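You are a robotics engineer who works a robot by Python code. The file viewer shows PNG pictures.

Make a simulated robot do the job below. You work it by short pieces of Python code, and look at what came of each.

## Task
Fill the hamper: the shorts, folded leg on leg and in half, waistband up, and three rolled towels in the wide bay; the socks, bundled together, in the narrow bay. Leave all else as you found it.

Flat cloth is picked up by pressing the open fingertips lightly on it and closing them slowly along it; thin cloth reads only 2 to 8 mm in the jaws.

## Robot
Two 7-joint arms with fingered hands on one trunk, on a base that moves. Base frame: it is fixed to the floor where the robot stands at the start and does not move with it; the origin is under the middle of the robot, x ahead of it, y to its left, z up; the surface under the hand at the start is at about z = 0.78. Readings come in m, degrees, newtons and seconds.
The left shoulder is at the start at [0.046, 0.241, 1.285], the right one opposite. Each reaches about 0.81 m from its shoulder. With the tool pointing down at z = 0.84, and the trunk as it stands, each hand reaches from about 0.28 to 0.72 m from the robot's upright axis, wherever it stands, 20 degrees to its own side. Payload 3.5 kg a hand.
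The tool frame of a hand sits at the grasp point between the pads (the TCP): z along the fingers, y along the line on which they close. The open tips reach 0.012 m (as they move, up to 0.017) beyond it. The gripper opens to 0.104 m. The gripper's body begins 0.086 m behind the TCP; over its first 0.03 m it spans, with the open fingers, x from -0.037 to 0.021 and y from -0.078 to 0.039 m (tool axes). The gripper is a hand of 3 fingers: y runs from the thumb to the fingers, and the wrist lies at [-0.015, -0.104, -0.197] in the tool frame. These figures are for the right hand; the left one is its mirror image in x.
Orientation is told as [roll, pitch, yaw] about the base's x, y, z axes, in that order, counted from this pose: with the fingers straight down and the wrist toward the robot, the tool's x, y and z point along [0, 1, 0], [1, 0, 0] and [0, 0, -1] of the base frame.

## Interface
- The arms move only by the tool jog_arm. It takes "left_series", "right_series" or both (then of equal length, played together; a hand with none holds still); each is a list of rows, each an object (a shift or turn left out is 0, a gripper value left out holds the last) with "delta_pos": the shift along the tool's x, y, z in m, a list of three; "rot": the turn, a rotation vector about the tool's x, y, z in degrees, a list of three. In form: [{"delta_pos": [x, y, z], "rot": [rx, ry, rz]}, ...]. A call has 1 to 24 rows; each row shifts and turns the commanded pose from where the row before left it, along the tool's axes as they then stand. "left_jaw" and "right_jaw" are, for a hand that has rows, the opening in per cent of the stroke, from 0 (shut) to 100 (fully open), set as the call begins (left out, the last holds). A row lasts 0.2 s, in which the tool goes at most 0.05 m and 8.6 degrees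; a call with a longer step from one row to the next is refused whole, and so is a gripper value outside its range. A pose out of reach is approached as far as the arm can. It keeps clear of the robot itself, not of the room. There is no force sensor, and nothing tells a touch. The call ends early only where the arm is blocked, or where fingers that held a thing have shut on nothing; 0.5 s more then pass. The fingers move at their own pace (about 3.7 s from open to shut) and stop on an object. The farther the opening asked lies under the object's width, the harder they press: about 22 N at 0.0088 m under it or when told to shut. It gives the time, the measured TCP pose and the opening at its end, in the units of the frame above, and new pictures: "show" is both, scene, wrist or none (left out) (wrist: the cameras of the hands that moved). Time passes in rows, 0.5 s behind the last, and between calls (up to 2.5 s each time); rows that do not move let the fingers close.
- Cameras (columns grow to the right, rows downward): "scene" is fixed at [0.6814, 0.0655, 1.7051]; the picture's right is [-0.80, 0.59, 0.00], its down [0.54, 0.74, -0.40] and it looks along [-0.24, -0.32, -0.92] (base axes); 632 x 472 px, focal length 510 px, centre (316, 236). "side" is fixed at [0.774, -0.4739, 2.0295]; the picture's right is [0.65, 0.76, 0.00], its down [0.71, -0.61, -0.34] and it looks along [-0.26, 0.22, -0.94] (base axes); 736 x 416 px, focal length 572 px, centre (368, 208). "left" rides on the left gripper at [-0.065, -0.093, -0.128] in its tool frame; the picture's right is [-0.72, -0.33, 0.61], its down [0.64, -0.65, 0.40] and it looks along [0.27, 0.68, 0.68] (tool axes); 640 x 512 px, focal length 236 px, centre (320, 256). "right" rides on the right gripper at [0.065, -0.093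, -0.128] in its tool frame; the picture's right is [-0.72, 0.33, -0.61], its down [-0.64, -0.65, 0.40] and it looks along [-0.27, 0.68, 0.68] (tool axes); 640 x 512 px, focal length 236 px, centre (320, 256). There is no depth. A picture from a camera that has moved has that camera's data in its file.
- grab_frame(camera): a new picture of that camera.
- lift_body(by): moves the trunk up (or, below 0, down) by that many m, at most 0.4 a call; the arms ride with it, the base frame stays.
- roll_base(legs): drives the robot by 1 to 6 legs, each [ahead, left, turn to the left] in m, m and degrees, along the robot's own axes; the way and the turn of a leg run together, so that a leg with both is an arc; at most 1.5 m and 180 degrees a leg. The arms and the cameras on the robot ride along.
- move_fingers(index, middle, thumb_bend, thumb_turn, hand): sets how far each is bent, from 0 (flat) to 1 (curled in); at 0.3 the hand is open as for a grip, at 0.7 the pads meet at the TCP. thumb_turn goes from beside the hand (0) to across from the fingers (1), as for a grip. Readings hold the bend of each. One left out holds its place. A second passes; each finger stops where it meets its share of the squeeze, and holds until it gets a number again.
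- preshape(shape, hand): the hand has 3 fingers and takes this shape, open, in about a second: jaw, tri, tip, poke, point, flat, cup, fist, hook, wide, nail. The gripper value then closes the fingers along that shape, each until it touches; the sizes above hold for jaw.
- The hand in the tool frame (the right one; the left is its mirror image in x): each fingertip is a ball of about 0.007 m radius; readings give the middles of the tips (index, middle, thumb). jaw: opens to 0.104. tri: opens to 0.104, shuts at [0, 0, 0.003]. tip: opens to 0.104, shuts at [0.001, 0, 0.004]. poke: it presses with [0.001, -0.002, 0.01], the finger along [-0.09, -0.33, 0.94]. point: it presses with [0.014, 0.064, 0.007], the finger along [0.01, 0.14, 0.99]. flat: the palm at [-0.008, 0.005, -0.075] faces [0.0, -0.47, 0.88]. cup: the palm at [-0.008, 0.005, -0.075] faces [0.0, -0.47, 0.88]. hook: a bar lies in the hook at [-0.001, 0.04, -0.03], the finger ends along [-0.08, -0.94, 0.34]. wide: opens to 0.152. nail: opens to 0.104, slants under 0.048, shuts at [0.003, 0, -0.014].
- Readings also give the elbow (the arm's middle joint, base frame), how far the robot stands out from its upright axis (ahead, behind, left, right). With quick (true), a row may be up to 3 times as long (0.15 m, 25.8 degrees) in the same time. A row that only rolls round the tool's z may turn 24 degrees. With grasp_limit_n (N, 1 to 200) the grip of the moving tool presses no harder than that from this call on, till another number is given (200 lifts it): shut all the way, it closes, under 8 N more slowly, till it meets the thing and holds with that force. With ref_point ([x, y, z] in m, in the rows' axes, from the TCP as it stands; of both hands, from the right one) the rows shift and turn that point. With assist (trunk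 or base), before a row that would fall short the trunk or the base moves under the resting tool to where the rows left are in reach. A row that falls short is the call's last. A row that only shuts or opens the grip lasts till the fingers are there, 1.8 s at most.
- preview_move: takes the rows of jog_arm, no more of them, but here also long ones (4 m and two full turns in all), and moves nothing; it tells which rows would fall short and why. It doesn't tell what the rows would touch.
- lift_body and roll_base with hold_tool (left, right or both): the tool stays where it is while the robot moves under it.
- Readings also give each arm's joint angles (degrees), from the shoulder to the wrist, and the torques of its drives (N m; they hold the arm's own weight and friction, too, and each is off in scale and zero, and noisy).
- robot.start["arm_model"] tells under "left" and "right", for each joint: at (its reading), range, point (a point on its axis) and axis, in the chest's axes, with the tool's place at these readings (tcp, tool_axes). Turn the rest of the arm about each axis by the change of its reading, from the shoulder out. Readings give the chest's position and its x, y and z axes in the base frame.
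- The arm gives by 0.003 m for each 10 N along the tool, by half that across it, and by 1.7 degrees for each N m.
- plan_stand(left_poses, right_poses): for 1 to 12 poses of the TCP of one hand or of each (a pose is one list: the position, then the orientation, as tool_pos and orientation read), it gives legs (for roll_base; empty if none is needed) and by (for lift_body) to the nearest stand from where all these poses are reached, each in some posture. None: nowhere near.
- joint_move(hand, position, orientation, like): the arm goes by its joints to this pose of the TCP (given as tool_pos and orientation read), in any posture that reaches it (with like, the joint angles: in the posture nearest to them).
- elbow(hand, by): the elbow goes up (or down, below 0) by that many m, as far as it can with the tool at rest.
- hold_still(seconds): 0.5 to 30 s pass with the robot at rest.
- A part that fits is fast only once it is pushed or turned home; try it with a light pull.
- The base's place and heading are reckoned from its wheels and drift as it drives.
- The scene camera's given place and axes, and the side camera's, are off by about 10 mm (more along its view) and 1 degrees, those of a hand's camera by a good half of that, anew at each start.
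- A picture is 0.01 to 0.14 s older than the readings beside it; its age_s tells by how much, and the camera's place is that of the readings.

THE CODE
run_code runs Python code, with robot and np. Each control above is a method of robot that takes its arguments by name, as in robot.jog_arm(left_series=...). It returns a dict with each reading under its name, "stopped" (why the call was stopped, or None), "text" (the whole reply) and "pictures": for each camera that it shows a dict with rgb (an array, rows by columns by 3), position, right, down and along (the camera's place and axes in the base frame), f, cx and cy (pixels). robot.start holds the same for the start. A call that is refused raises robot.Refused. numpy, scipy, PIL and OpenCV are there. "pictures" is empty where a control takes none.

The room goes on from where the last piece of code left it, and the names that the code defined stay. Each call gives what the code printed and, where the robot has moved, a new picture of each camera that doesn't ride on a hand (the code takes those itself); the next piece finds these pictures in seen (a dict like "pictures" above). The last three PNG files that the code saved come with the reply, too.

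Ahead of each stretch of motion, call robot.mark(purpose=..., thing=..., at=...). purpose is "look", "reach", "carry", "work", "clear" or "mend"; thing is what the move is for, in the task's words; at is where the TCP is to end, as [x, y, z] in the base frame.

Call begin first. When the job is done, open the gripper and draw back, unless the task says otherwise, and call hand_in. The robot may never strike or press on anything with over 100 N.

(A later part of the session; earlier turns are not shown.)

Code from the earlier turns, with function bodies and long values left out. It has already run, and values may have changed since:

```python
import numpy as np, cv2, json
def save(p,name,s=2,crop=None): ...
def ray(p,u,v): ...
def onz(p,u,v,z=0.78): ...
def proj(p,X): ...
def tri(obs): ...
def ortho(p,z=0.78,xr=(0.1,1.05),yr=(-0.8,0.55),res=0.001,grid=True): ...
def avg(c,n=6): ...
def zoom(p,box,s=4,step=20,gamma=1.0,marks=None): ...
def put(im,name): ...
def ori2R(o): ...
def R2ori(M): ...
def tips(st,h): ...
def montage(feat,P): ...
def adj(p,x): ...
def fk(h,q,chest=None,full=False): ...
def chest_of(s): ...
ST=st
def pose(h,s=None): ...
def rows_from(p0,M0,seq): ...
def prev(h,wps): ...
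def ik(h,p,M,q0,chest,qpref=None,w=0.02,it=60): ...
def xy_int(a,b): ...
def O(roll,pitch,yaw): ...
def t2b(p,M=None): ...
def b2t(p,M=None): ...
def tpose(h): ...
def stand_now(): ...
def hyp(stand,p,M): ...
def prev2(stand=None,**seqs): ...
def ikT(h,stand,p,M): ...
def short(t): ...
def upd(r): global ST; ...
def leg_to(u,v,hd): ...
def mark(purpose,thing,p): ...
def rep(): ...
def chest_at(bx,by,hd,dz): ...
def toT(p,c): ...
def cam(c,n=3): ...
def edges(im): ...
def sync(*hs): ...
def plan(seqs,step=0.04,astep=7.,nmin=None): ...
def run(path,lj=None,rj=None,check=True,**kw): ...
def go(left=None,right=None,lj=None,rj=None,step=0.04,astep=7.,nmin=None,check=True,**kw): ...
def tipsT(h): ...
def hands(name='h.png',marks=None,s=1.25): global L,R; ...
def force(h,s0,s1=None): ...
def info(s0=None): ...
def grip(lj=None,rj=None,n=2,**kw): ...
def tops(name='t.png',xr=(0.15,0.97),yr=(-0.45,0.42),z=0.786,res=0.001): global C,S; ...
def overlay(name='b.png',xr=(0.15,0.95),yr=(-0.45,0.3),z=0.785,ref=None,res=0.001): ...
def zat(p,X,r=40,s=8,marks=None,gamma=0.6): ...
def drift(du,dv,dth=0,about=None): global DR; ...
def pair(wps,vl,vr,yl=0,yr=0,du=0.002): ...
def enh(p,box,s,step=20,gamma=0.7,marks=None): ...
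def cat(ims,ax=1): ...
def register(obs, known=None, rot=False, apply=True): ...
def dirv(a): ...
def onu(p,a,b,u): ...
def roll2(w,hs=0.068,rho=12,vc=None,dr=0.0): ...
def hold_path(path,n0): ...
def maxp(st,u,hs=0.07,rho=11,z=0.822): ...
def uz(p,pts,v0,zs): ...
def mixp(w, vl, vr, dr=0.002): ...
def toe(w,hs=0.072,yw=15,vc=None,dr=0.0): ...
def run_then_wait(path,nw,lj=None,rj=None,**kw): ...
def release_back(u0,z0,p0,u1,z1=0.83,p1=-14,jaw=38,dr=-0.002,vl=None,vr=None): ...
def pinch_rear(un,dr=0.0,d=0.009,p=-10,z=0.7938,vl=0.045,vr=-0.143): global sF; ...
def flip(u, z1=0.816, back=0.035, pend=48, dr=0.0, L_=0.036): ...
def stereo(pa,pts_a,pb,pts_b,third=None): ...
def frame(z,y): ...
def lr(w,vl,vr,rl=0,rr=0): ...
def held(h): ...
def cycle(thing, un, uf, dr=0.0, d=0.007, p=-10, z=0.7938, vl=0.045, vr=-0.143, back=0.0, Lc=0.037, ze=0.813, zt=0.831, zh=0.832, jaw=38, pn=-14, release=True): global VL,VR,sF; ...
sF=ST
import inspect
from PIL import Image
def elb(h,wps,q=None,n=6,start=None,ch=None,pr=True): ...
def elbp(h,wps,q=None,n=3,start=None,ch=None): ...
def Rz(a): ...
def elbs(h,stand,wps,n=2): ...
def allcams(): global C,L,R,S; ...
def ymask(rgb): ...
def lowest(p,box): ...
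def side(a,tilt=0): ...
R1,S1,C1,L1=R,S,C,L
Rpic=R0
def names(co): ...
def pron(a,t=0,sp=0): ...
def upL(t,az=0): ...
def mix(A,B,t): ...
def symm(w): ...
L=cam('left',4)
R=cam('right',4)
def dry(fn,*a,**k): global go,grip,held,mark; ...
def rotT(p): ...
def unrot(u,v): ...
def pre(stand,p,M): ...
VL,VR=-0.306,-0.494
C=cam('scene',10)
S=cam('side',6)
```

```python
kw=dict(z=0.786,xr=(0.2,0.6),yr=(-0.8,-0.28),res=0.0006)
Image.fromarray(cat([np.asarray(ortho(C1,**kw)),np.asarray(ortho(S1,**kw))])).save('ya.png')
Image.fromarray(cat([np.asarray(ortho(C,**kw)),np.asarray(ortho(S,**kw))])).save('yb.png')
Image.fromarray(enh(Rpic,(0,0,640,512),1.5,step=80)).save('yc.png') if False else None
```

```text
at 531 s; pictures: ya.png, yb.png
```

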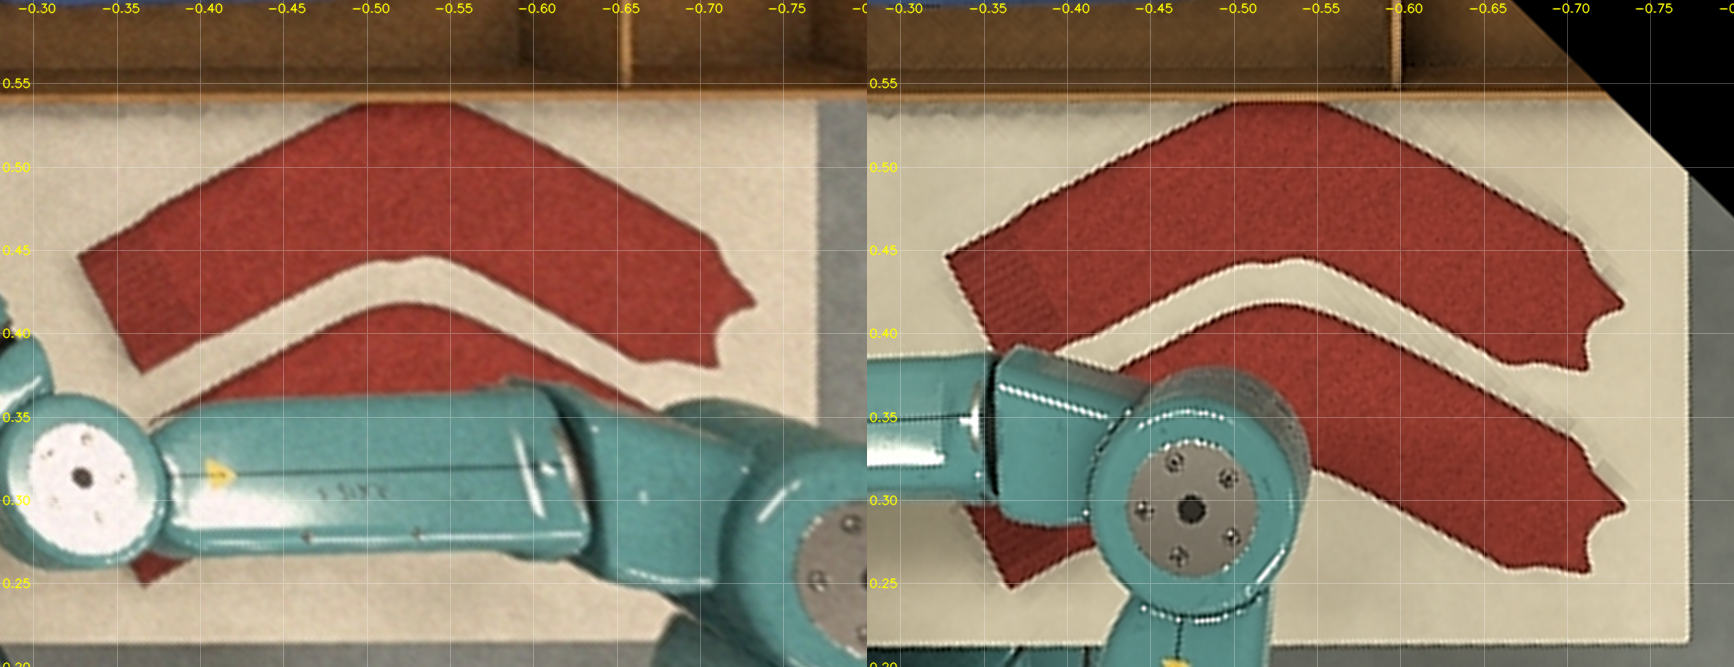

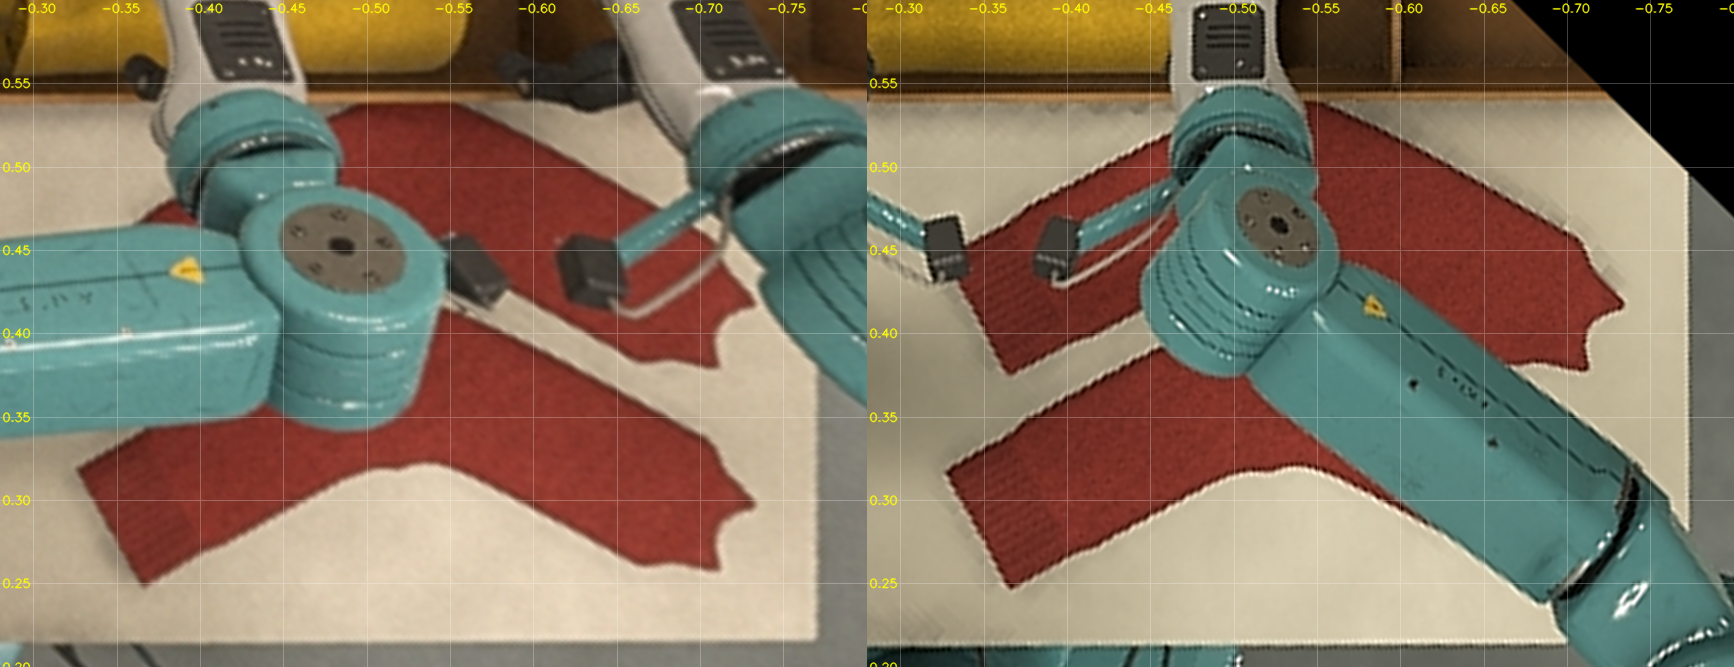

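```python
for z in (0.0,0.25,0.4): print('basket',z,[np.round(onz(S,*p,z)[:2],2) for p in [(80,130),(60,85),(60,175),(15,70),(15,190)]])
print('leg',np.round(onz(C,84,24,0.0),2), ST['stands out'])
def ikscan(h,stand,wps,n=4,pr=True):
    s0=stand_now()
    Rr_=Rz(stand[2]-s0[2]); o0=np.array([s0[0],s0[1],0]); o1=np.array([stand[0],stand[1],0])
    fw=lambda p: Rr_@(np.array(p)-o0)+o1
    bw=lambda p: Rr_.T@(np.array(p)-o1)+o0
    o=elb(h,[(bw(p),Rr_.T@M) for p,M in wps],None,n)
    for i,(p,q,f,r) in enumerate(o):
        if i%n==n-1:
            P=[fw(b2t(x,np.eye(3))[0]) for x in r[2]]
            print(np.round(fw(p),3),'err %.4f'%r[1],'q',np.round(q).astype(int),'elb',np.round(P[3],2),'wr',np.round(P[5],2))
path=[((0.44,-0.657,0.795),O(0,-2,0)),((0.315,-0.657,0.805),O(0,-2,0))]
for (u,v,y),(u2,v2,y2) in [((0.297,-0.69,65),(0.335,-0.61,65)),((0.32,-0.64,70),(0.355,-0.56,85)),((0.35,-0.55,95),(0.345,-0.47,108)),((0.335,-0.46,112),(0.30,-0.38,116))]:
    path+=[((u,v,0.797),O(0,-15,y)),((u2,v2,0.825),O(0,47,y2))]
for st in [(-0.12,-0.52,0),(-0.11,-0.56,15),(-0.08,-0.62,28)]:
    print(st); ikscan('right',st,path)
```

```text
basket 0.0 [array([-0.81, -0.59]), array([-1.03, -0.53]), array([-0.7 , -0.76]), array([-1.22, -0.62]), array([-0.77, -0.91])]
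basket 0.25 [array([-0.62, -0.58]), array([-0.82, -0.53]), array([-0.52, -0.73]), array([-0.98, -0.61]), array([-0.58, -0.86])]
basket 0.4 [array([-0.5 , -0.58]), array([-0.68, -0.53]), array([-0.41, -0.71]), array([-0.84, -0.6 ]), array([-0.47, -0.84])]
leg [ 0.37 -1.97 -0.  ] [0.68, 0.24, 0.37, 0.46]
(-0.12, -0.52, 0)
[ 0.44  -0.657  0.795] err 0.0000 q [  89   35 -101  105   35  -68   86] elb [ 0.22 -0.92  1.07] wr [ 0.33 -0.67  0.99]
[ 0.315 -0.657  0.805] err 0.0000 q [  86   42 -104  133   26  -86   99] elb [ 0.2  -0.95  1.06] wr [ 0.2  -0.67  1.  ]
[ 0.297 -0.69   0.797] err 0.0001 q [ 113   60 -141  122   32   -1   39] elb [ 0.13 -1.02  1.14] wr [ 0.25 -0.83  0.96]
[ 0.335 -0.61   0.825] err 0.0000 q [ 121   -2 -138   82  123  -59   -2] elb [ 0.26 -0.74  1.21] wr [ 0.38 -0.55  1.04]
[ 0.32  -0.64   0.797] err 0.0000 q [ 110   48 -137  116   56    1   20] elb [ 0.18 -0.98  1.14] wr [ 0.28 -0.79  0.96]
[ 0.355 -0.56   0.825] err 0.0000 q [ 117  -11 -135   72  122  -63  -19] elb [ 0.25 -0.69  1.19] wr [ 0.38 -0.49  1.04]
[ 0.35  -0.55   0.797] err 0.0000 q [  90   34 -105   91  132  -34  -70] elb [ 0.23 -0.91  1.06] wr [ 0.38 -0.7   0.96]
[ 0.345 -0.47   0.825] err 0.0001 q [ 111  -23 -126   60  115  -70  -34] elb [ 0.24 -0.63  1.16] wr [ 0.34 -0.4   1.04]
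[ 0.335 -0.46   0.797] err 0.0000 q [ 86  15 -99  73 132 -50 -78] elb [ 0.25 -0.82  1.04] wr [ 0.41 -0.6   0.96]
[ 0.3   -0.38   0.825] err 0.0720 q [ 90 -23 -96  57  78 -90 -27] elb [ 0.23 -0.62  1.07] wr [ 0.3  -0.35  1.03]
(-0.11, -0.56, 15)
[ 0.44  -0.657  0.795] err 0.0000 q [  88   52 -103  120   30  -76   98] elb [ 0.29 -0.94  1.07] wr [ 0.33 -0.67  0.99]
[ 0.315 -0.657  0.805] err 0.0016 q [  83   51 -107  144   22  -97  112] elb [ 0.28 -0.93  1.05] wr [ 0.2  -0.67  1.  ]
[ 0.297 -0.69   0.797] err 0.0002 q [  85   87 -116  136   29  -12   31] elb [ 0.15 -1.05  1.1 ] wr [ 0.25 -0.83  0.96]
[ 0.335 -0.61   0.825] err 0.0000 q [ 104   26 -111   99   93  -79   21] elb [ 0.34 -0.81  1.13] wr [ 0.38 -0.55  1.04]
[ 0.32  -0.64   0.797] err 0.0001 q [  85   75 -111  130   38  -15   26] elb [ 0.2  -1.02  1.09] wr [ 0.28 -0.79  0.96]
[ 0.355 -0.56   0.825] err 0.0000 q [ 110   13 -119   89  100  -74    2] elb [ 0.34 -0.74  1.16] wr [ 0.38 -0.49  1.04]
[ 0.35  -0.55   0.797] err 0.0001 q [  86   53 -103  108  113  -25  -51] elb [ 0.28 -0.94  1.07] wr [ 0.38 -0.7   0.96]
[ 0.345 -0.47   0.825] err 0.0000 q [ 110   -6 -121   77  105  -72  -17] elb [ 0.31 -0.65  1.16] wr [ 0.34 -0.4   1.04]
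[ 0.335 -0.46   0.797] err 0.0000 q [ 84  34 -97  93 121 -38 -64] elb [ 0.32 -0.85  1.04] wr [ 0.41 -0.6   0.96]
[ 0.3   -0.38   0.825] err 0.0002 q [ 105  -23 -117   58  105  -77  -23] elb [ 0.26 -0.57  1.13] wr [ 0.28 -0.31  1.04]
(-0.08, -0.62, 28)
[ 0.44  -0.657  0.795] err 0.0001 q [  87   59 -106  133   27  -88  112] elb [ 0.38 -0.93  1.07] wr [ 0.33 -0.67  0.99]
[ 0.315 -0.657  0.805] err 0.0396 q [  88   39 -117  144   33 -111  138] elb [ 0.4  -0.83  1.06] wr [ 0.22 -0.64  0.99]
[ 0.297 -0.69   0.797] err 0.0186 q [  96   97 -141  144  -22  -18   76] elb [ 0.23 -1.07  1.11] wr [ 0.26 -0.84  0.95]
[ 0.335 -0.61   0.825] err 0.0000 q [  99   37 -105  111   88  -83   37] elb [ 0.41 -0.82  1.11] wr [ 0.38 -0.55  1.04]
[ 0.32  -0.64   0.797] err 0.0000 q [  73   84 -109  143   -4  -27   66] elb [ 0.29 -1.04  1.09] wr [ 0.28 -0.79  0.96]
[ 0.355 -0.56   0.825] err 0.0000 q [ 103   24 -110  100   92  -81   18] elb [ 0.41 -0.75  1.13] wr [ 0.38 -0.49  1.04]
[ 0.35  -0.55   0.797] err 0.0002 q [  88   63 -110  123   71  -15   -6] elb [ 0.37 -0.95  1.08] wr [ 0.38 -0.7   0.96]
[ 0.345 -0.47   0.825] err 0.0000 q [ 103    6 -109   85   93  -81   -2] elb [ 0.38 -0.66  1.13] wr [ 0.34 -0.4   1.04]
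[ 0.335 -0.46   0.797] err 0.0000 q [ 80  44 -95 107 101 -29 -40] elb [ 0.39 -0.86  1.04] wr [ 0.41 -0.6   0.96]
[ 0.3   -0.38   0.825] err 0.0000 q [ 102  -15 -111   63   98  -81  -12] elb [ 0.32 -0.57  1.12] wr [ 0.28 -0.31  1.04]
at 531 s; pictures: none, as the robot has not moved
```

```python
import time
TOE=np.array([0.285,-0.712]); HEEL=np.array([0.372,-0.525]); CUFF=np.array([0.283,-0.346])
def cl(s):
    l1=np.linalg.norm(HEEL-TOE)
    return TOE+(HEEL-TOE)/l1*s if s<l1 else HEEL+(CUFF-HEEL)/np.linalg.norm(CUFF-HEEL)*(s-l1)
def P3(xy,z): return np.array([xy[0],xy[1],z])
roll_path=[]
for s0,p0,y0,s1,p1,y1,sh in [(0.035,-2,63,0.11,47,63,0),(0.07,-12,63,0.17,47,68,0),(0.135,-15,70,0.25,47,98,0),(0.215,-20,98,0.31,47,110,0),(0.27,-20,110,0.35,35,112,0)]:
    roll_path+=[(P3(cl(s0),0.797),O(0,p0,y0)),(P3(cl(s1),0.82),O(0,p1,y1))]
RNG=np.array(robot.start['arm_model']['right']['range']); RNGL=np.array(robot.start['arm_model']['left']['range'])
def score(h,stand,wps,n=3):
    s0=stand_now()
    Rr_=Rz(stand[2]-s0[2]); o0=np.array([s0[0],s0[1],0]); o1=np.array([stand[0],stand[1],0])
    fw=lambda p: Rr_@(np.array(p)-o0)+o1
    bw=lambda p: Rr_.T@(np.array(p)-o1)+o0
    o=elb(h,[(bw(p),Rr_.T@M) for p,M in wps],None,n)[n-1:]
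    rg=RNG if h=='right' else RNGL
    Q=np.array([x[1] for x in o]); err=max(x[3][1] for x in o)
    mar=np.minimum(Q-rg[:,0],rg[:,1]-Q).min(0)
    wr=min(np.linalg.norm((fw(b2t(x[3][2][5],np.eye(3))[0])-o1)[:2]) for x in o)
    return err,mar,np.abs(Q[:,5]).min(),wr,Q[:,3].min()
t0=time.time()
for st in [(-0.10,-0.90,45),(-0.06,-0.90,45),(-0.03,-0.93,50),(0.0,-0.98,58),(0.03,-1.02,65),(-0.08,-0.82,35),(-0.12,-0.78,30),(-0.10,-0.88,55),(-0.05,-0.96,65)]:
    e,m,q6,wr,q4=score('right',st,roll_path)
    print(st,'err %.3f'%e,'margin',np.round(m).astype(int),'|q6|min %.0f wr %.2f q4min %.0f'%(q6,wr,q4))
print(time.time()-t0)
```

```text
(-0.1, -0.9, 45) err 0.163 margin [54  0  0  0  0 27 77] |q6|min 11 wr 0.38 q4min 2
(-0.06, -0.9, 45) err 0.136 margin [56  3 17  9 44 30 73] |q6|min 16 wr 0.34 q4min 18
(-0.03, -0.93, 50) err 0.156 margin [56  0  0  0  0 30 68] |q6|min 17 wr 0.33 q4min 2
(0.0, -0.98, 58) err 0.121 margin [54  7  6 11 39 27 62] |q6|min 13 wr 0.33 q4min 18
(0.03, -1.02, 65) err 0.128 margin [53  1  3  0 15 24 57] |q6|min 15 wr 0.33 q4min 2
(-0.08, -0.82, 35) err 0.179 margin [55  0 18  5 54 27 82] |q6|min 28 wr 0.34 q4min 7
(-0.12, -0.78, 30) err 0.068 margin [54  0 15 10 42 32 92] |q6|min 15 wr 0.38 q4min 27
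(-0.1, -0.88, 55) err 0.168 margin [57  4 20  0 14 28 76] |q6|min 44 wr 0.37 q4min 2
(-0.05, -0.96, 65) err 0.181 margin [58  8 21  0 14 26 66] |q6|min 48 wr 0.36 q4min 2
2.3019301891326904
at 531 s; pictures: none, as the robot has not moved
```

```python
pre_path=[((0.44,-0.657,0.795),O(0,-2,10)),((0.315,-0.657,0.805),O(0,-2,10))]
for st in [(-0.12,-0.30,0),(-0.12,-0.36,0),(-0.08,-0.30,0),(-0.08,-0.30,-12),(-0.10,-0.36,10),(-0.12,-0.42,12),(-0.15,-0.36,0),(-0.06,-0.26,-8)]:
    e,m,q6,wr,q4=score('right',st,pre_path+roll_path)
    print(st,'err %.3f'%e,'margin',np.round(m).astype(int),'|q6|min %.0f wr %.2f q4min %.0f'%(q6,wr,q4))
ikscan('right',(-0.10,-0.33,0),pre_path+roll_path+[((0.45,-0.55,0.95),O(0,0,80)),((0.64,-0.68,0.95),O(0,-12,30)),((0.64,-0.68,0.83),O(0,-12,30))])
```

```text
(-0.12, -0.3, 0) err 0.000 margin [61 40 32 17 25 31 74] |q6|min 28 wr 0.44 q4min 76
(-0.12, -0.36, 0) err 0.000 margin [56 26 26 11 25 35 78] |q6|min 29 wr 0.43 q4min 80
(-0.08, -0.3, 0) err 0.000 margin [73 45 43 10 26 23 80] |q6|min 26 wr 0.40 q4min 88
(-0.08, -0.3, -12) err 0.000 margin [52 20 23 18 23 40 72] |q6|min 31 wr 0.40 q4min 73
(-0.1, -0.36, 10) err 0.000 margin [83 43 39  2 18  3 83] |q6|min 16 wr 0.41 q4min 97
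(-0.12, -0.42, 12) err 0.000 margin [80 39 41  0 42 17 90] |q6|min 16 wr 0.43 q4min 94
(-0.15, -0.36, 0) err 0.000 margin [56 24 24 17 23 37 75] |q6|min 29 wr 0.46 q4min 69
(-0.06, -0.26, -8) err 0.000 margin [58 38 29 16 25 32 72] |q6|min 28 wr 0.39 q4min 80
[ 0.44  -0.657  0.795] err 0.0001 q [  88   68 -101  107   47  -40   51] elb [ 0.12 -0.84  1.09] wr [ 0.33 -0.69  0.99]
[ 0.315 -0.657  0.805] err 0.0000 q [  84   87 -103  134   31  -44   62] elb [ 0.03 -0.87  1.11] wr [ 0.21 -0.69  1.  ]
[ 0.3   -0.68   0.797] err 0.0000 q [  86   87 -101  112  115  -39  -60] elb [ 0.03 -0.88  1.11] wr [ 0.26 -0.79  0.99]
[ 0.331 -0.612  0.82 ] err 0.0002 q [  98   45 -103  104   83  -85   -3] elb [ 0.22 -0.77  1.11] wr [ 0.38 -0.55  1.03]
[ 0.315 -0.649  0.797] err 0.0001 q [ 78  85 -97 110 132 -32 -75] elb [ 0.03 -0.87  1.1 ] wr [ 0.26 -0.78  0.97]
[ 0.357 -0.558  0.82 ] err 0.0000 q [  98   34 -104   96   85  -85   -5] elb [ 0.25 -0.72  1.11] wr [ 0.4  -0.5   1.03]
[ 0.342 -0.59   0.797] err 0.0001 q [ 72  75 -88 107 129 -34 -73] elb [ 0.08 -0.86  1.07] wr [ 0.3  -0.74  0.96]
[ 0.353 -0.486  0.82 ] err 0.0000 q [ 101   22 -107  100   83  -82  -19] elb [ 0.28 -0.67  1.11] wr [ 0.36 -0.41  1.03]
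[ 0.368 -0.517  0.797] err 0.0000 q [ 73  53 -82  85 135 -61 -91] elb [ 0.17 -0.8   1.03] wr [ 0.41 -0.68  0.95]
[ 0.326 -0.432  0.82 ] err 0.0000 q [ 104   13 -112  103   85  -78  -19] elb [ 0.29 -0.62  1.13] wr [ 0.31 -0.36  1.03]
[ 0.344 -0.468  0.797] err 0.0000 q [ 77  46 -87  85 134 -64 -93] elb [ 0.2  -0.77  1.03] wr [ 0.41 -0.62  0.95]
[ 0.308 -0.396  0.82 ] err 0.0000 q [ 107   14 -113  106   91  -66  -22] elb [ 0.29 -0.62  1.15] wr [ 0.31 -0.37  1.04]
[ 0.45 -0.55  0.95] err 0.0002 q [108  50 -96  85 123 -65 -52] elb [ 0.2  -0.79  1.15] wr [ 0.45 -0.66  1.15]
[ 0.64 -0.68  0.95] err 0.0001 q [102  36 -94  36 124 -48 -43] elb [ 0.25 -0.73  1.13] wr [ 0.52 -0.76  1.12]
[ 0.64 -0.68  0.83] err 0.0002 q [ 88  26 -86  15 132 -46 -64] elb [ 0.26 -0.68  1.06] wr [ 0.52 -0.76  1.  ]
at 531 s; pictures: none, as the robot has not moved
```

```python
SS=(-0.075,-0.285,-6)
ikscan('left',SS,[((0.438,-0.402,0.85),O(0,-2,-10)),((0.438,-0.402,0.795),O(0,-2,-10)),((0.33,-0.402,0.86),O(0,5,-10)),((0.312,-0.402,0.805),O(0,8,-10)),((0.36,-0.2,0.92),O(0,0,-20))])
e,m,q6,wr,q4=score('right',SS,pre_path+roll_path); print(e,np.round(m),q6,wr,q4)
mark('reach','socks',(0.44,-0.657,0.85))
upd(robot.roll_base(legs=[leg_to(*SS)])); sync(); print(ST['stopped'])
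go(left=[((0.46,-0.375,0.90),O(0,0,-6)),((0.438,-0.402,0.85),O(0,-2,-10))],right=[((0.46,-0.61,0.90),O(0,0,2)),((0.44,-0.657,0.85),O(0,-2,3))],lj=46,rj=46,step=0.03)
print(ST['stopped']); rep()
hands('h.png')
```

```text
[ 0.438 -0.402  0.85 ] err 0.0000 q [ 88   6 -91  96  38 -87  88] elb [ 0.33 -0.09  1.06] wr [ 0.33 -0.37  1.04]
[ 0.438 -0.402  0.795] err 0.0000 q [ 83   6 -95  91  32 -81  89] elb [ 0.32 -0.09  1.03] wr [ 0.33 -0.37  0.99]
[ 0.33  -0.402  0.86 ] err 0.0000 q [  86    3  -89  110   44 -101   97] elb [ 0.33 -0.1   1.05] wr [ 0.25 -0.37  1.07]
[ 0.312 -0.402  0.805] err 0.0000 q [ 80   3 -94 108  40 -97  99] elb [ 0.32 -0.1   1.02] wr [ 0.24 -0.37  1.01]
[ 0.36 -0.2   0.92] err 0.0002 q [ 93  50 -83 142  51 -86  77] elb [0.27 0.13 1.1 ] wr [ 0.27 -0.15  1.12]
0.0002607541678331089 [58. 35. 29. 14. 26. 32. 74.] 28.59259421200016 0.39480960320728004 81.01347882330256
None
left err mm [-0.9 -0.2  0.3] ang 0.2 gap 0.048 at [ 0.4371 -0.4022  0.8503]
right err mm [-1.  -0.   0.1] ang 0.2 gap 0.0475 at [ 0.439  -0.657   0.8501]
None
left [ 0.4371 -0.4022  0.8503] [-0.2 -2.  -9.9] gap 0.048 q [88.1, 6.0, -91.0, 94.9, 37.7, -86.1, 87.4] elbow [ 0.33 -0.09  1.06]
right [ 0.439  -0.657   0.8501] [ 0.1 -2.   2.9] gap 0.0475 q [92.9, 67.1, -95.6, 109.1, 54.6, -48.1, 46.8] elbow [ 0.09 -0.82  1.1 ]
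stand [-0.079 -0.286 -6.645 -0.156] t 534.8
at 535 s; pictures: scene, side, h.png
```

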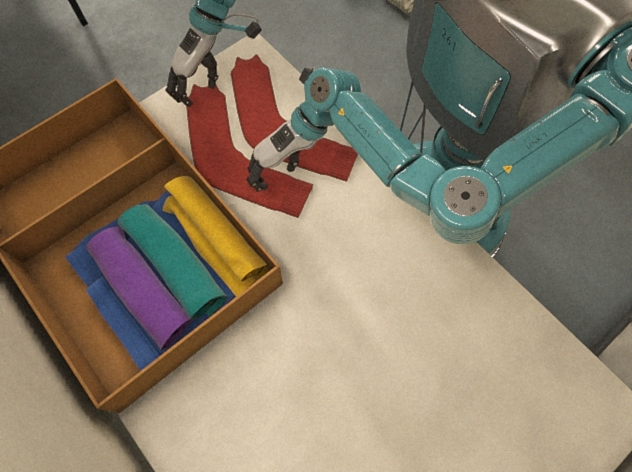

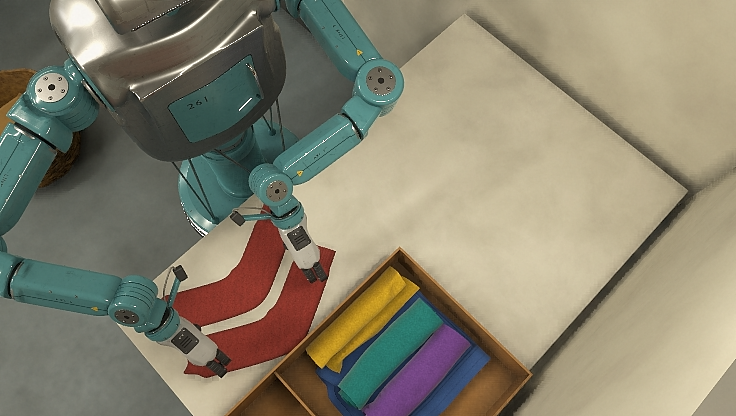

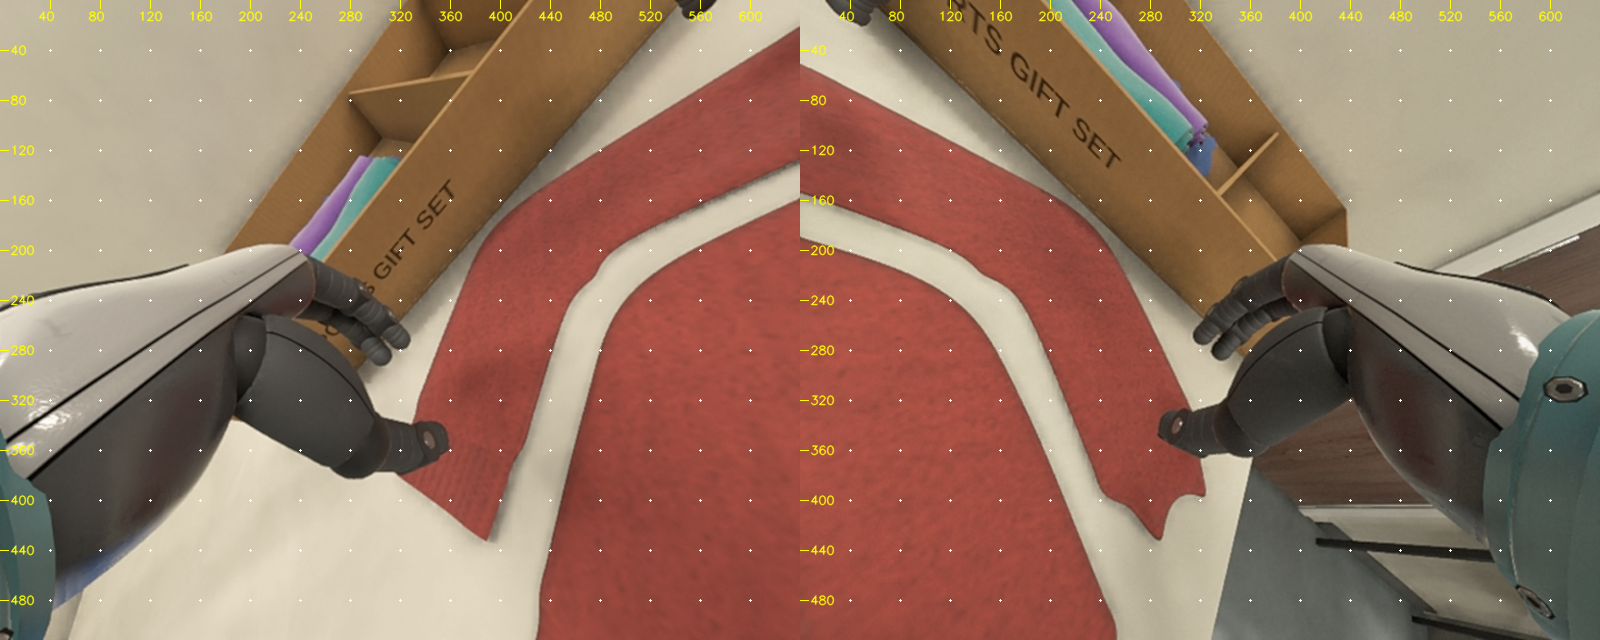

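```python
print(np.round(onz(L,389,432,0.785),4),'exp (0.376,-0.365)',np.round(onz(R,286.5,432,0.785),4),'exp (0.379,-0.711)',np.round(onz(R,324,396,0.785),4),'exp (0.418,-0.734)')
print('heel',tri([(L,400,180),(R,232,178)]),'inner',tri([(L,476,218),(R,147,218)]))
Image.fromarray(cat([enh(L,(300,330,460,450),5,step=20,gamma=0.7),enh(R,(220,340,350,450),5.455,step=20,gamma=0.7)])).save('ya.png')
```

```text
[ 0.3735 -0.3654  0.785 ] exp (0.376,-0.365) [ 0.3749 -0.7122  0.785 ] exp (0.379,-0.711) [ 0.4139 -0.7352  0.785 ] exp (0.418,-0.734)
heel (array([ 0.53939538, -0.53074794,  0.78230957]), [0.0019, 0.0019]) inner (array([ 0.43884113, -0.52429911,  0.78577691]), [0.0002, 0.0002])
at 535 s; pictures: ya.png
```

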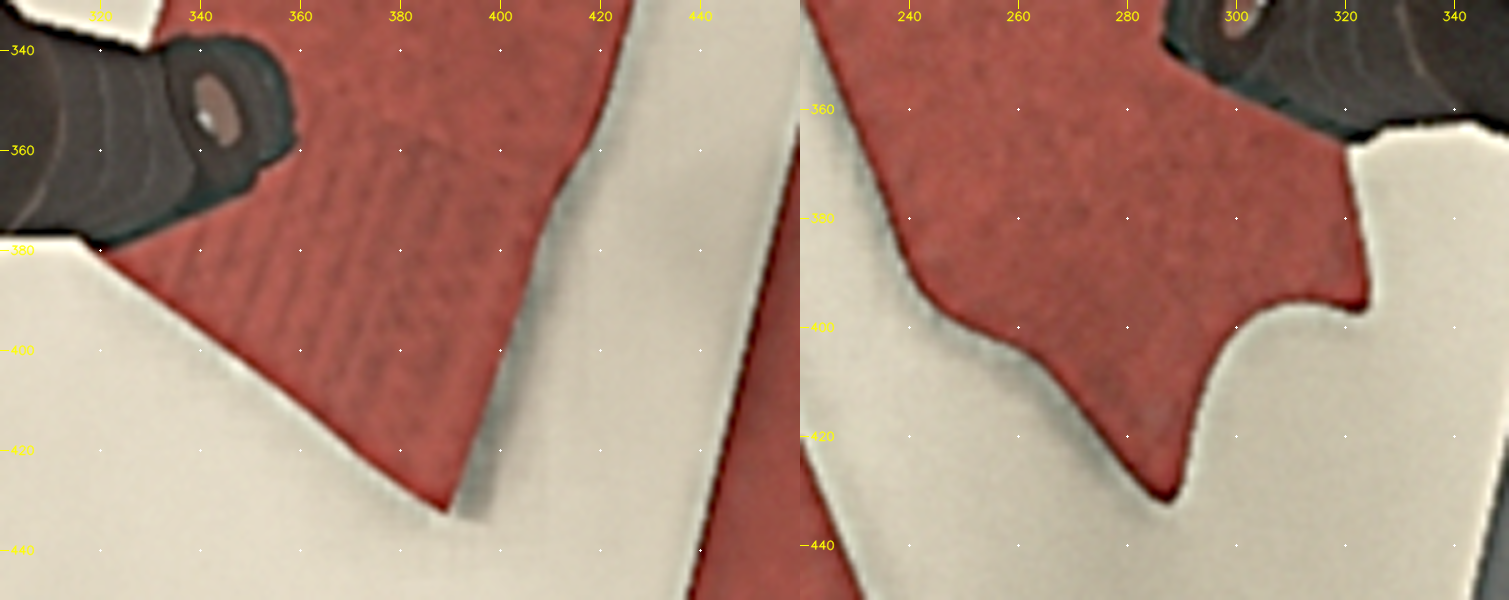

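```python
PL=np.array((0.435,-0.402,0.7918)); PR=np.array((0.437,-0.657,0.7918))
ML_,MR_=O(0,-1,-10),O(0,-1,3)
mark('reach','socks',PR)
go(left=[(PL+[0,0,0.012],ML_),(PL,ML_)],right=[(PR+[0,0,0.012],MR_),(PR,MR_)],step=[0.025,0.008])
grip(0,0,n=1)
print(ST['stopped'],held('left'),held('right')); info(sF)
hands('h.png')
```

```text
left err mm [-0.9 -0.2  1.7] ang 0.2 gap 0.048 at [ 0.4341 -0.4022  0.7935]
right err mm [-0.2  0.1  1.9] ang 0.4 gap 0.0478 at [ 0.4368 -0.6569  0.7937]
gaps 0.0 0.0 dt 2.6 z 0.7941 0.7942
None 0.01385 0.00905
left tips [[-0.0069, 0.0023, 0.0035], [0.0104, 0.0036, 0.004], [-0.0008, -0.0109, 0.0041]] bend [0.7, 0.71, 0.7, 1.0] tipz [0.7837 0.7832 0.7828] F [ 1.5 -1.1 -1.2]
right tips [[0.0067, 0.0005, 0.003], [-0.0137, 0.0006, 0.0036], [-0.0022, -0.0085, 0.004]] bend [0.71, 0.71, 0.7, 1.0] tipz [0.7842 0.7836 0.783 ] F [-0.2  0.1  4.5]
at 539 s; pictures: scene, side, h.png
```

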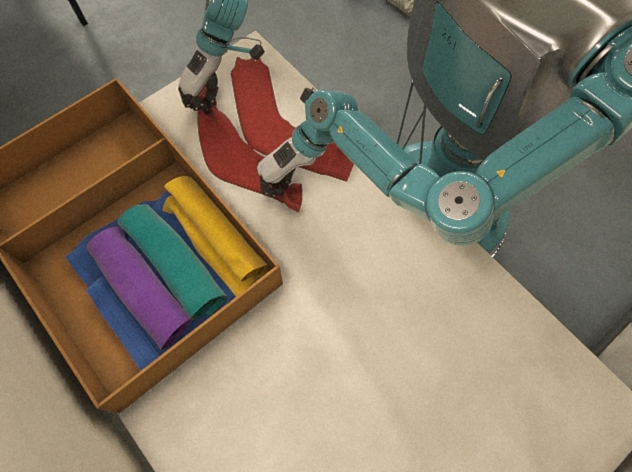

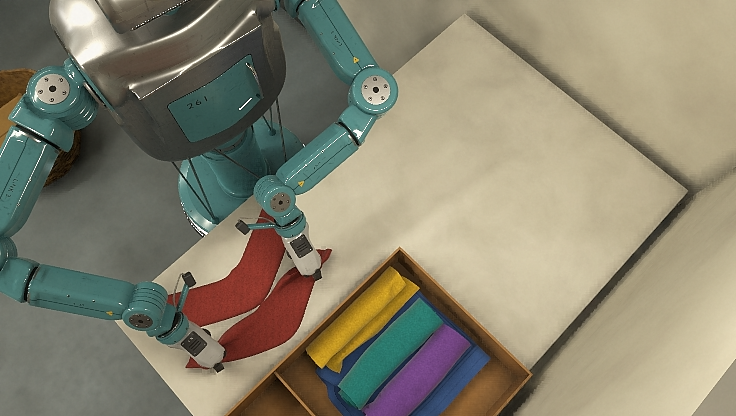

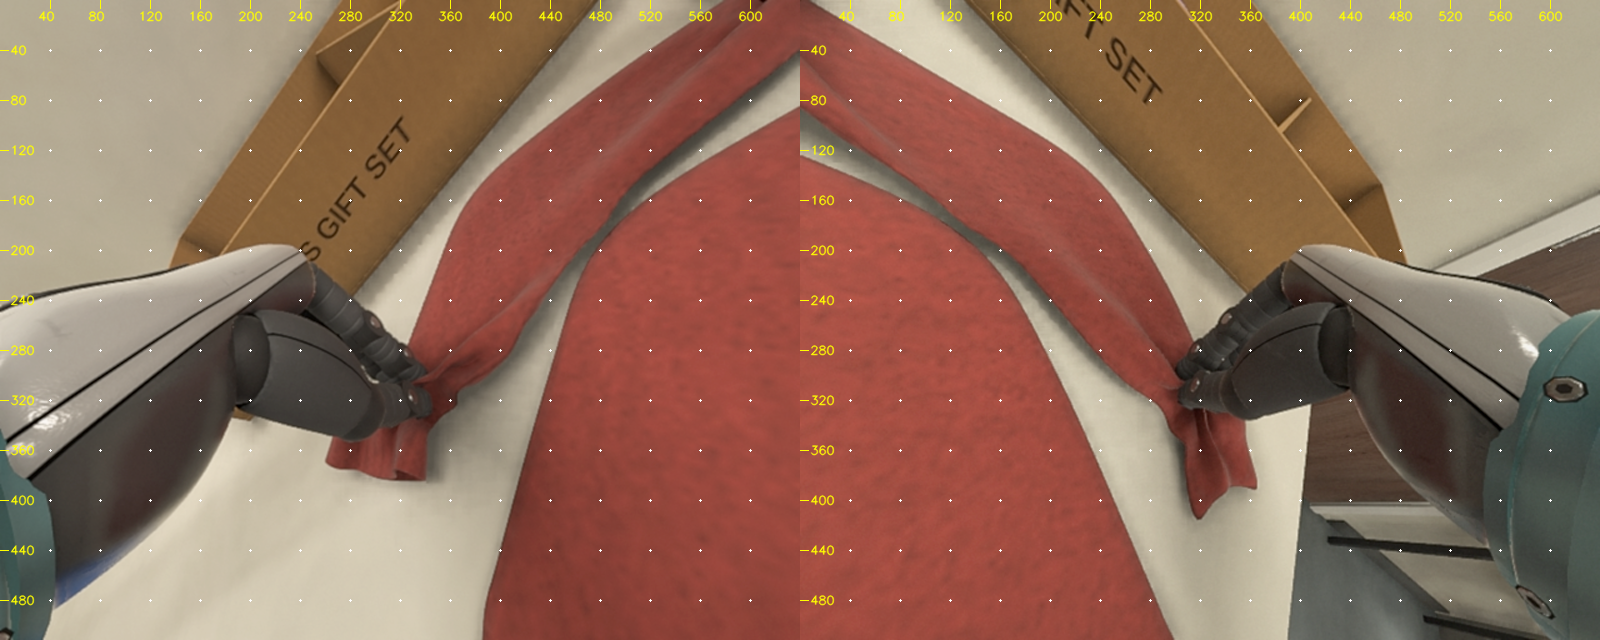

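```python
mark('carry','socks',PR+[-0.1225,0,0.012])
go(left=[(PL+[-0.003,0,0.03],ML_),(PL+[-0.03,0,0.066],ML_),(PL+[-0.09,0,0.066],O(0,2,-10)),(PL+[-0.118,0,0.04],O(0,4,-10))],
   right=[(PR+[-0.003,0,0.03],MR_),(PR+[-0.03,0,0.066],MR_),(PR+[-0.087,0,0.066],O(0,2,3)),(PR+[-0.114,0,0.04],O(0,4,3))],step=0.02)
print(ST['stopped'],held('left'),held('right')); rep()
tops('t.png',(0.2,0.56),(-0.78,-0.3),0.787,0.0006)
hands('h.png')
```

```text
left err mm [-0.6 -0.6  0. ] ang 0.2 gap 0.0 at [ 0.3164 -0.4026  0.8318]
right err mm [-0.6  0.6  0.7] ang 0.3 gap 0.0 at [ 0.3224 -0.6564  0.8325]
None 0.01325 0.0092
left [ 0.3164 -0.4026  0.8318] [  0.2   4.1 -10. ] gap 0.0 q [83.0, 2.2, -92.6, 109.9, 39.4, -100.3, 100.1] elbow [ 0.32 -0.11  1.03]
right [ 0.3224 -0.6564  0.8325] [0.2 4.1 2.9] gap 0.0 q [90.2, 82.3, -98.0, 129.2, 50.9, -52.6, 51.0] elbow [ 0.02 -0.84  1.11]
stand [-0.079 -0.286 -6.645 -0.156] t 541.9
at 542 s; pictures: scene, side, t.png, h.png
```

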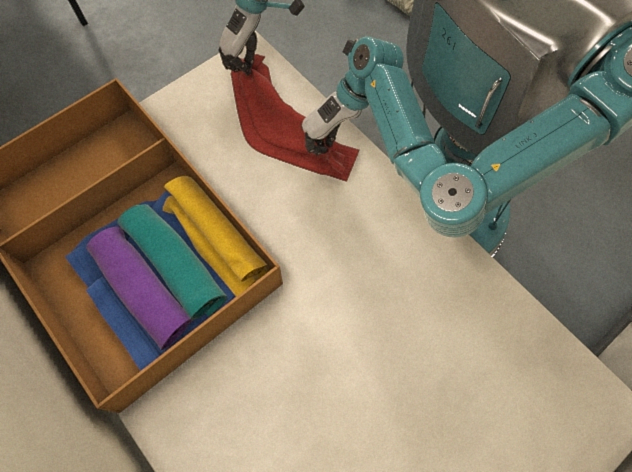

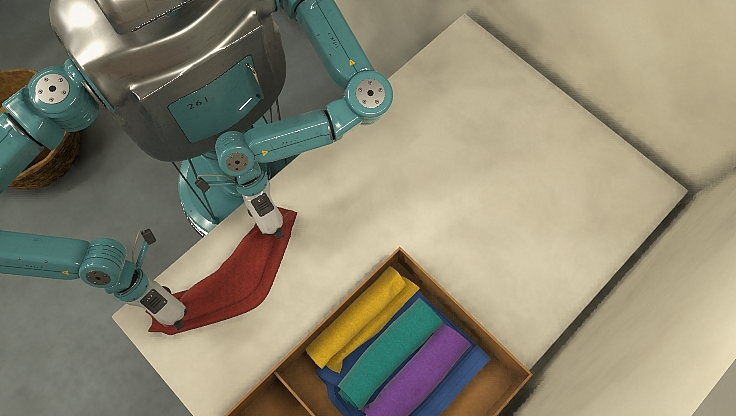

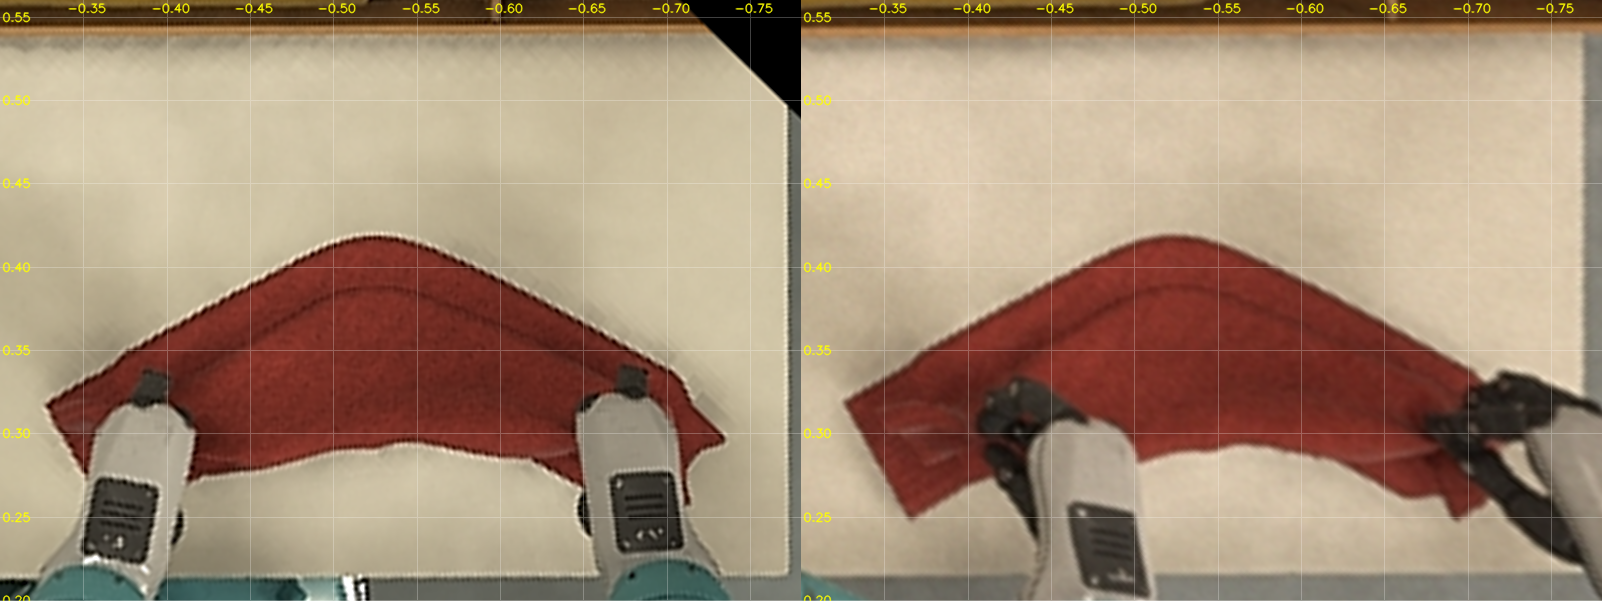

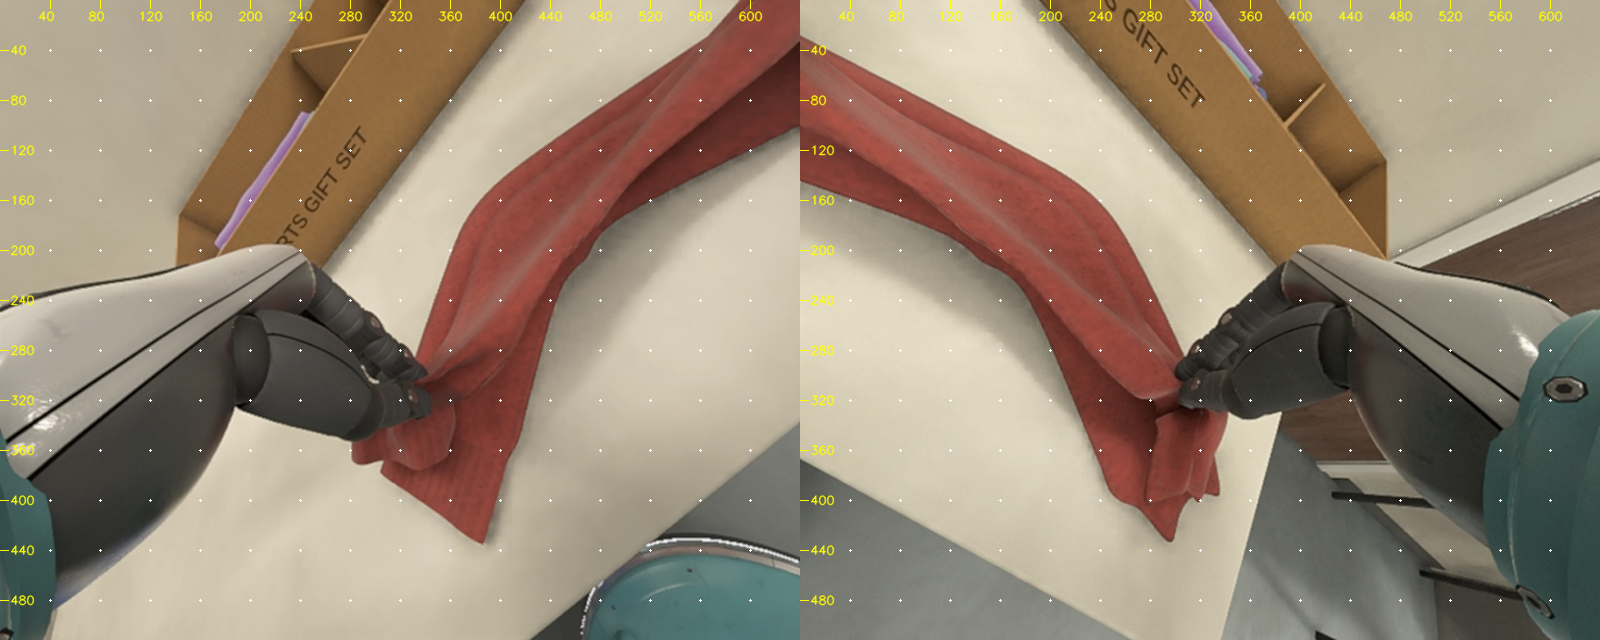

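```python
QL=np.array((0.318,-0.404,0.7995)); QR=np.array((0.3225,-0.6555,0.7995))
go(left=[(QL,O(0,0,-10))],right=[(QR,O(0,0,3))],step=0.012)
mark('clear','socks',QR+[0,0,0.04])
go(left=[(QL+[0,0,0.001],O(0,0,-10))],right=[(QR+[0,0,0.001],O(0,0,3))],lj=48,rj=48,nmin=7)
mark('reach','socks',(0.297,-0.68,0.85))
go(left=[(QL+[0.003,0.003,0.04],O(0,0,-10)),((0.38,-0.30,0.90),O(0,-2,-22)),((0.42,-0.20,0.92),O(0,-8,-35))],right=[(QR+[0,0,0.04],O(0,0,6)),((0.307,-0.67,0.855),O(0,-1,35)),((0.297,-0.68,0.85),O(0,-2,63))],step=0.035,astep=7.5)
print(ST['stopped']); rep()
tops('t.png',(0.2,0.56),(-0.78,-0.3),0.787,0.0006)
hands('h.png')
```

```text
left err mm [ 0.  -0.9  0.5] ang 0.2 gap 0.0 at [ 0.318  -0.4049  0.8   ]
right err mm [-0.3  0.4  0. ] ang 0.2 gap 0.0 at [ 0.3222 -0.6551  0.7995]
left err mm [ 0.  -0.7 -0.6] ang 0.2 gap 0.0502 at [ 0.318  -0.4047  0.7999]
right err mm [-0.4  0.4 -0.1] ang 0.2 gap 0.0506 at [ 0.3221 -0.6551  0.8004]
left err mm [ 0.3 -0.5  0.1] ang 0.3 gap 0.0502 at [ 0.4203 -0.2005  0.9201]
right err mm [ 0.1  0.1 -0.1] ang 0.4 gap 0.0506 at [ 0.2971 -0.6799  0.8499]
None
left [ 0.4203 -0.2005  0.9201] [  0.1  -8.2 -35.2] gap 0.0502 q [92.7, 57.1, -86.1, 131.4, 48.8, -60.6, 54.6] elbow [0.25 0.16 1.1 ]
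right [ 0.2971 -0.6799  0.8499] [ 0.  -2.4 63.2] gap 0.0506 q [88.6, 86.4, -92.9, 109.1, 119.6, -51.7, -62.7] elbow [-0.01 -0.84  1.12]
stand [-0.079 -0.286 -6.645 -0.155] t 547.8
at 548 s; pictures: scene, side, t.png, h.png
```

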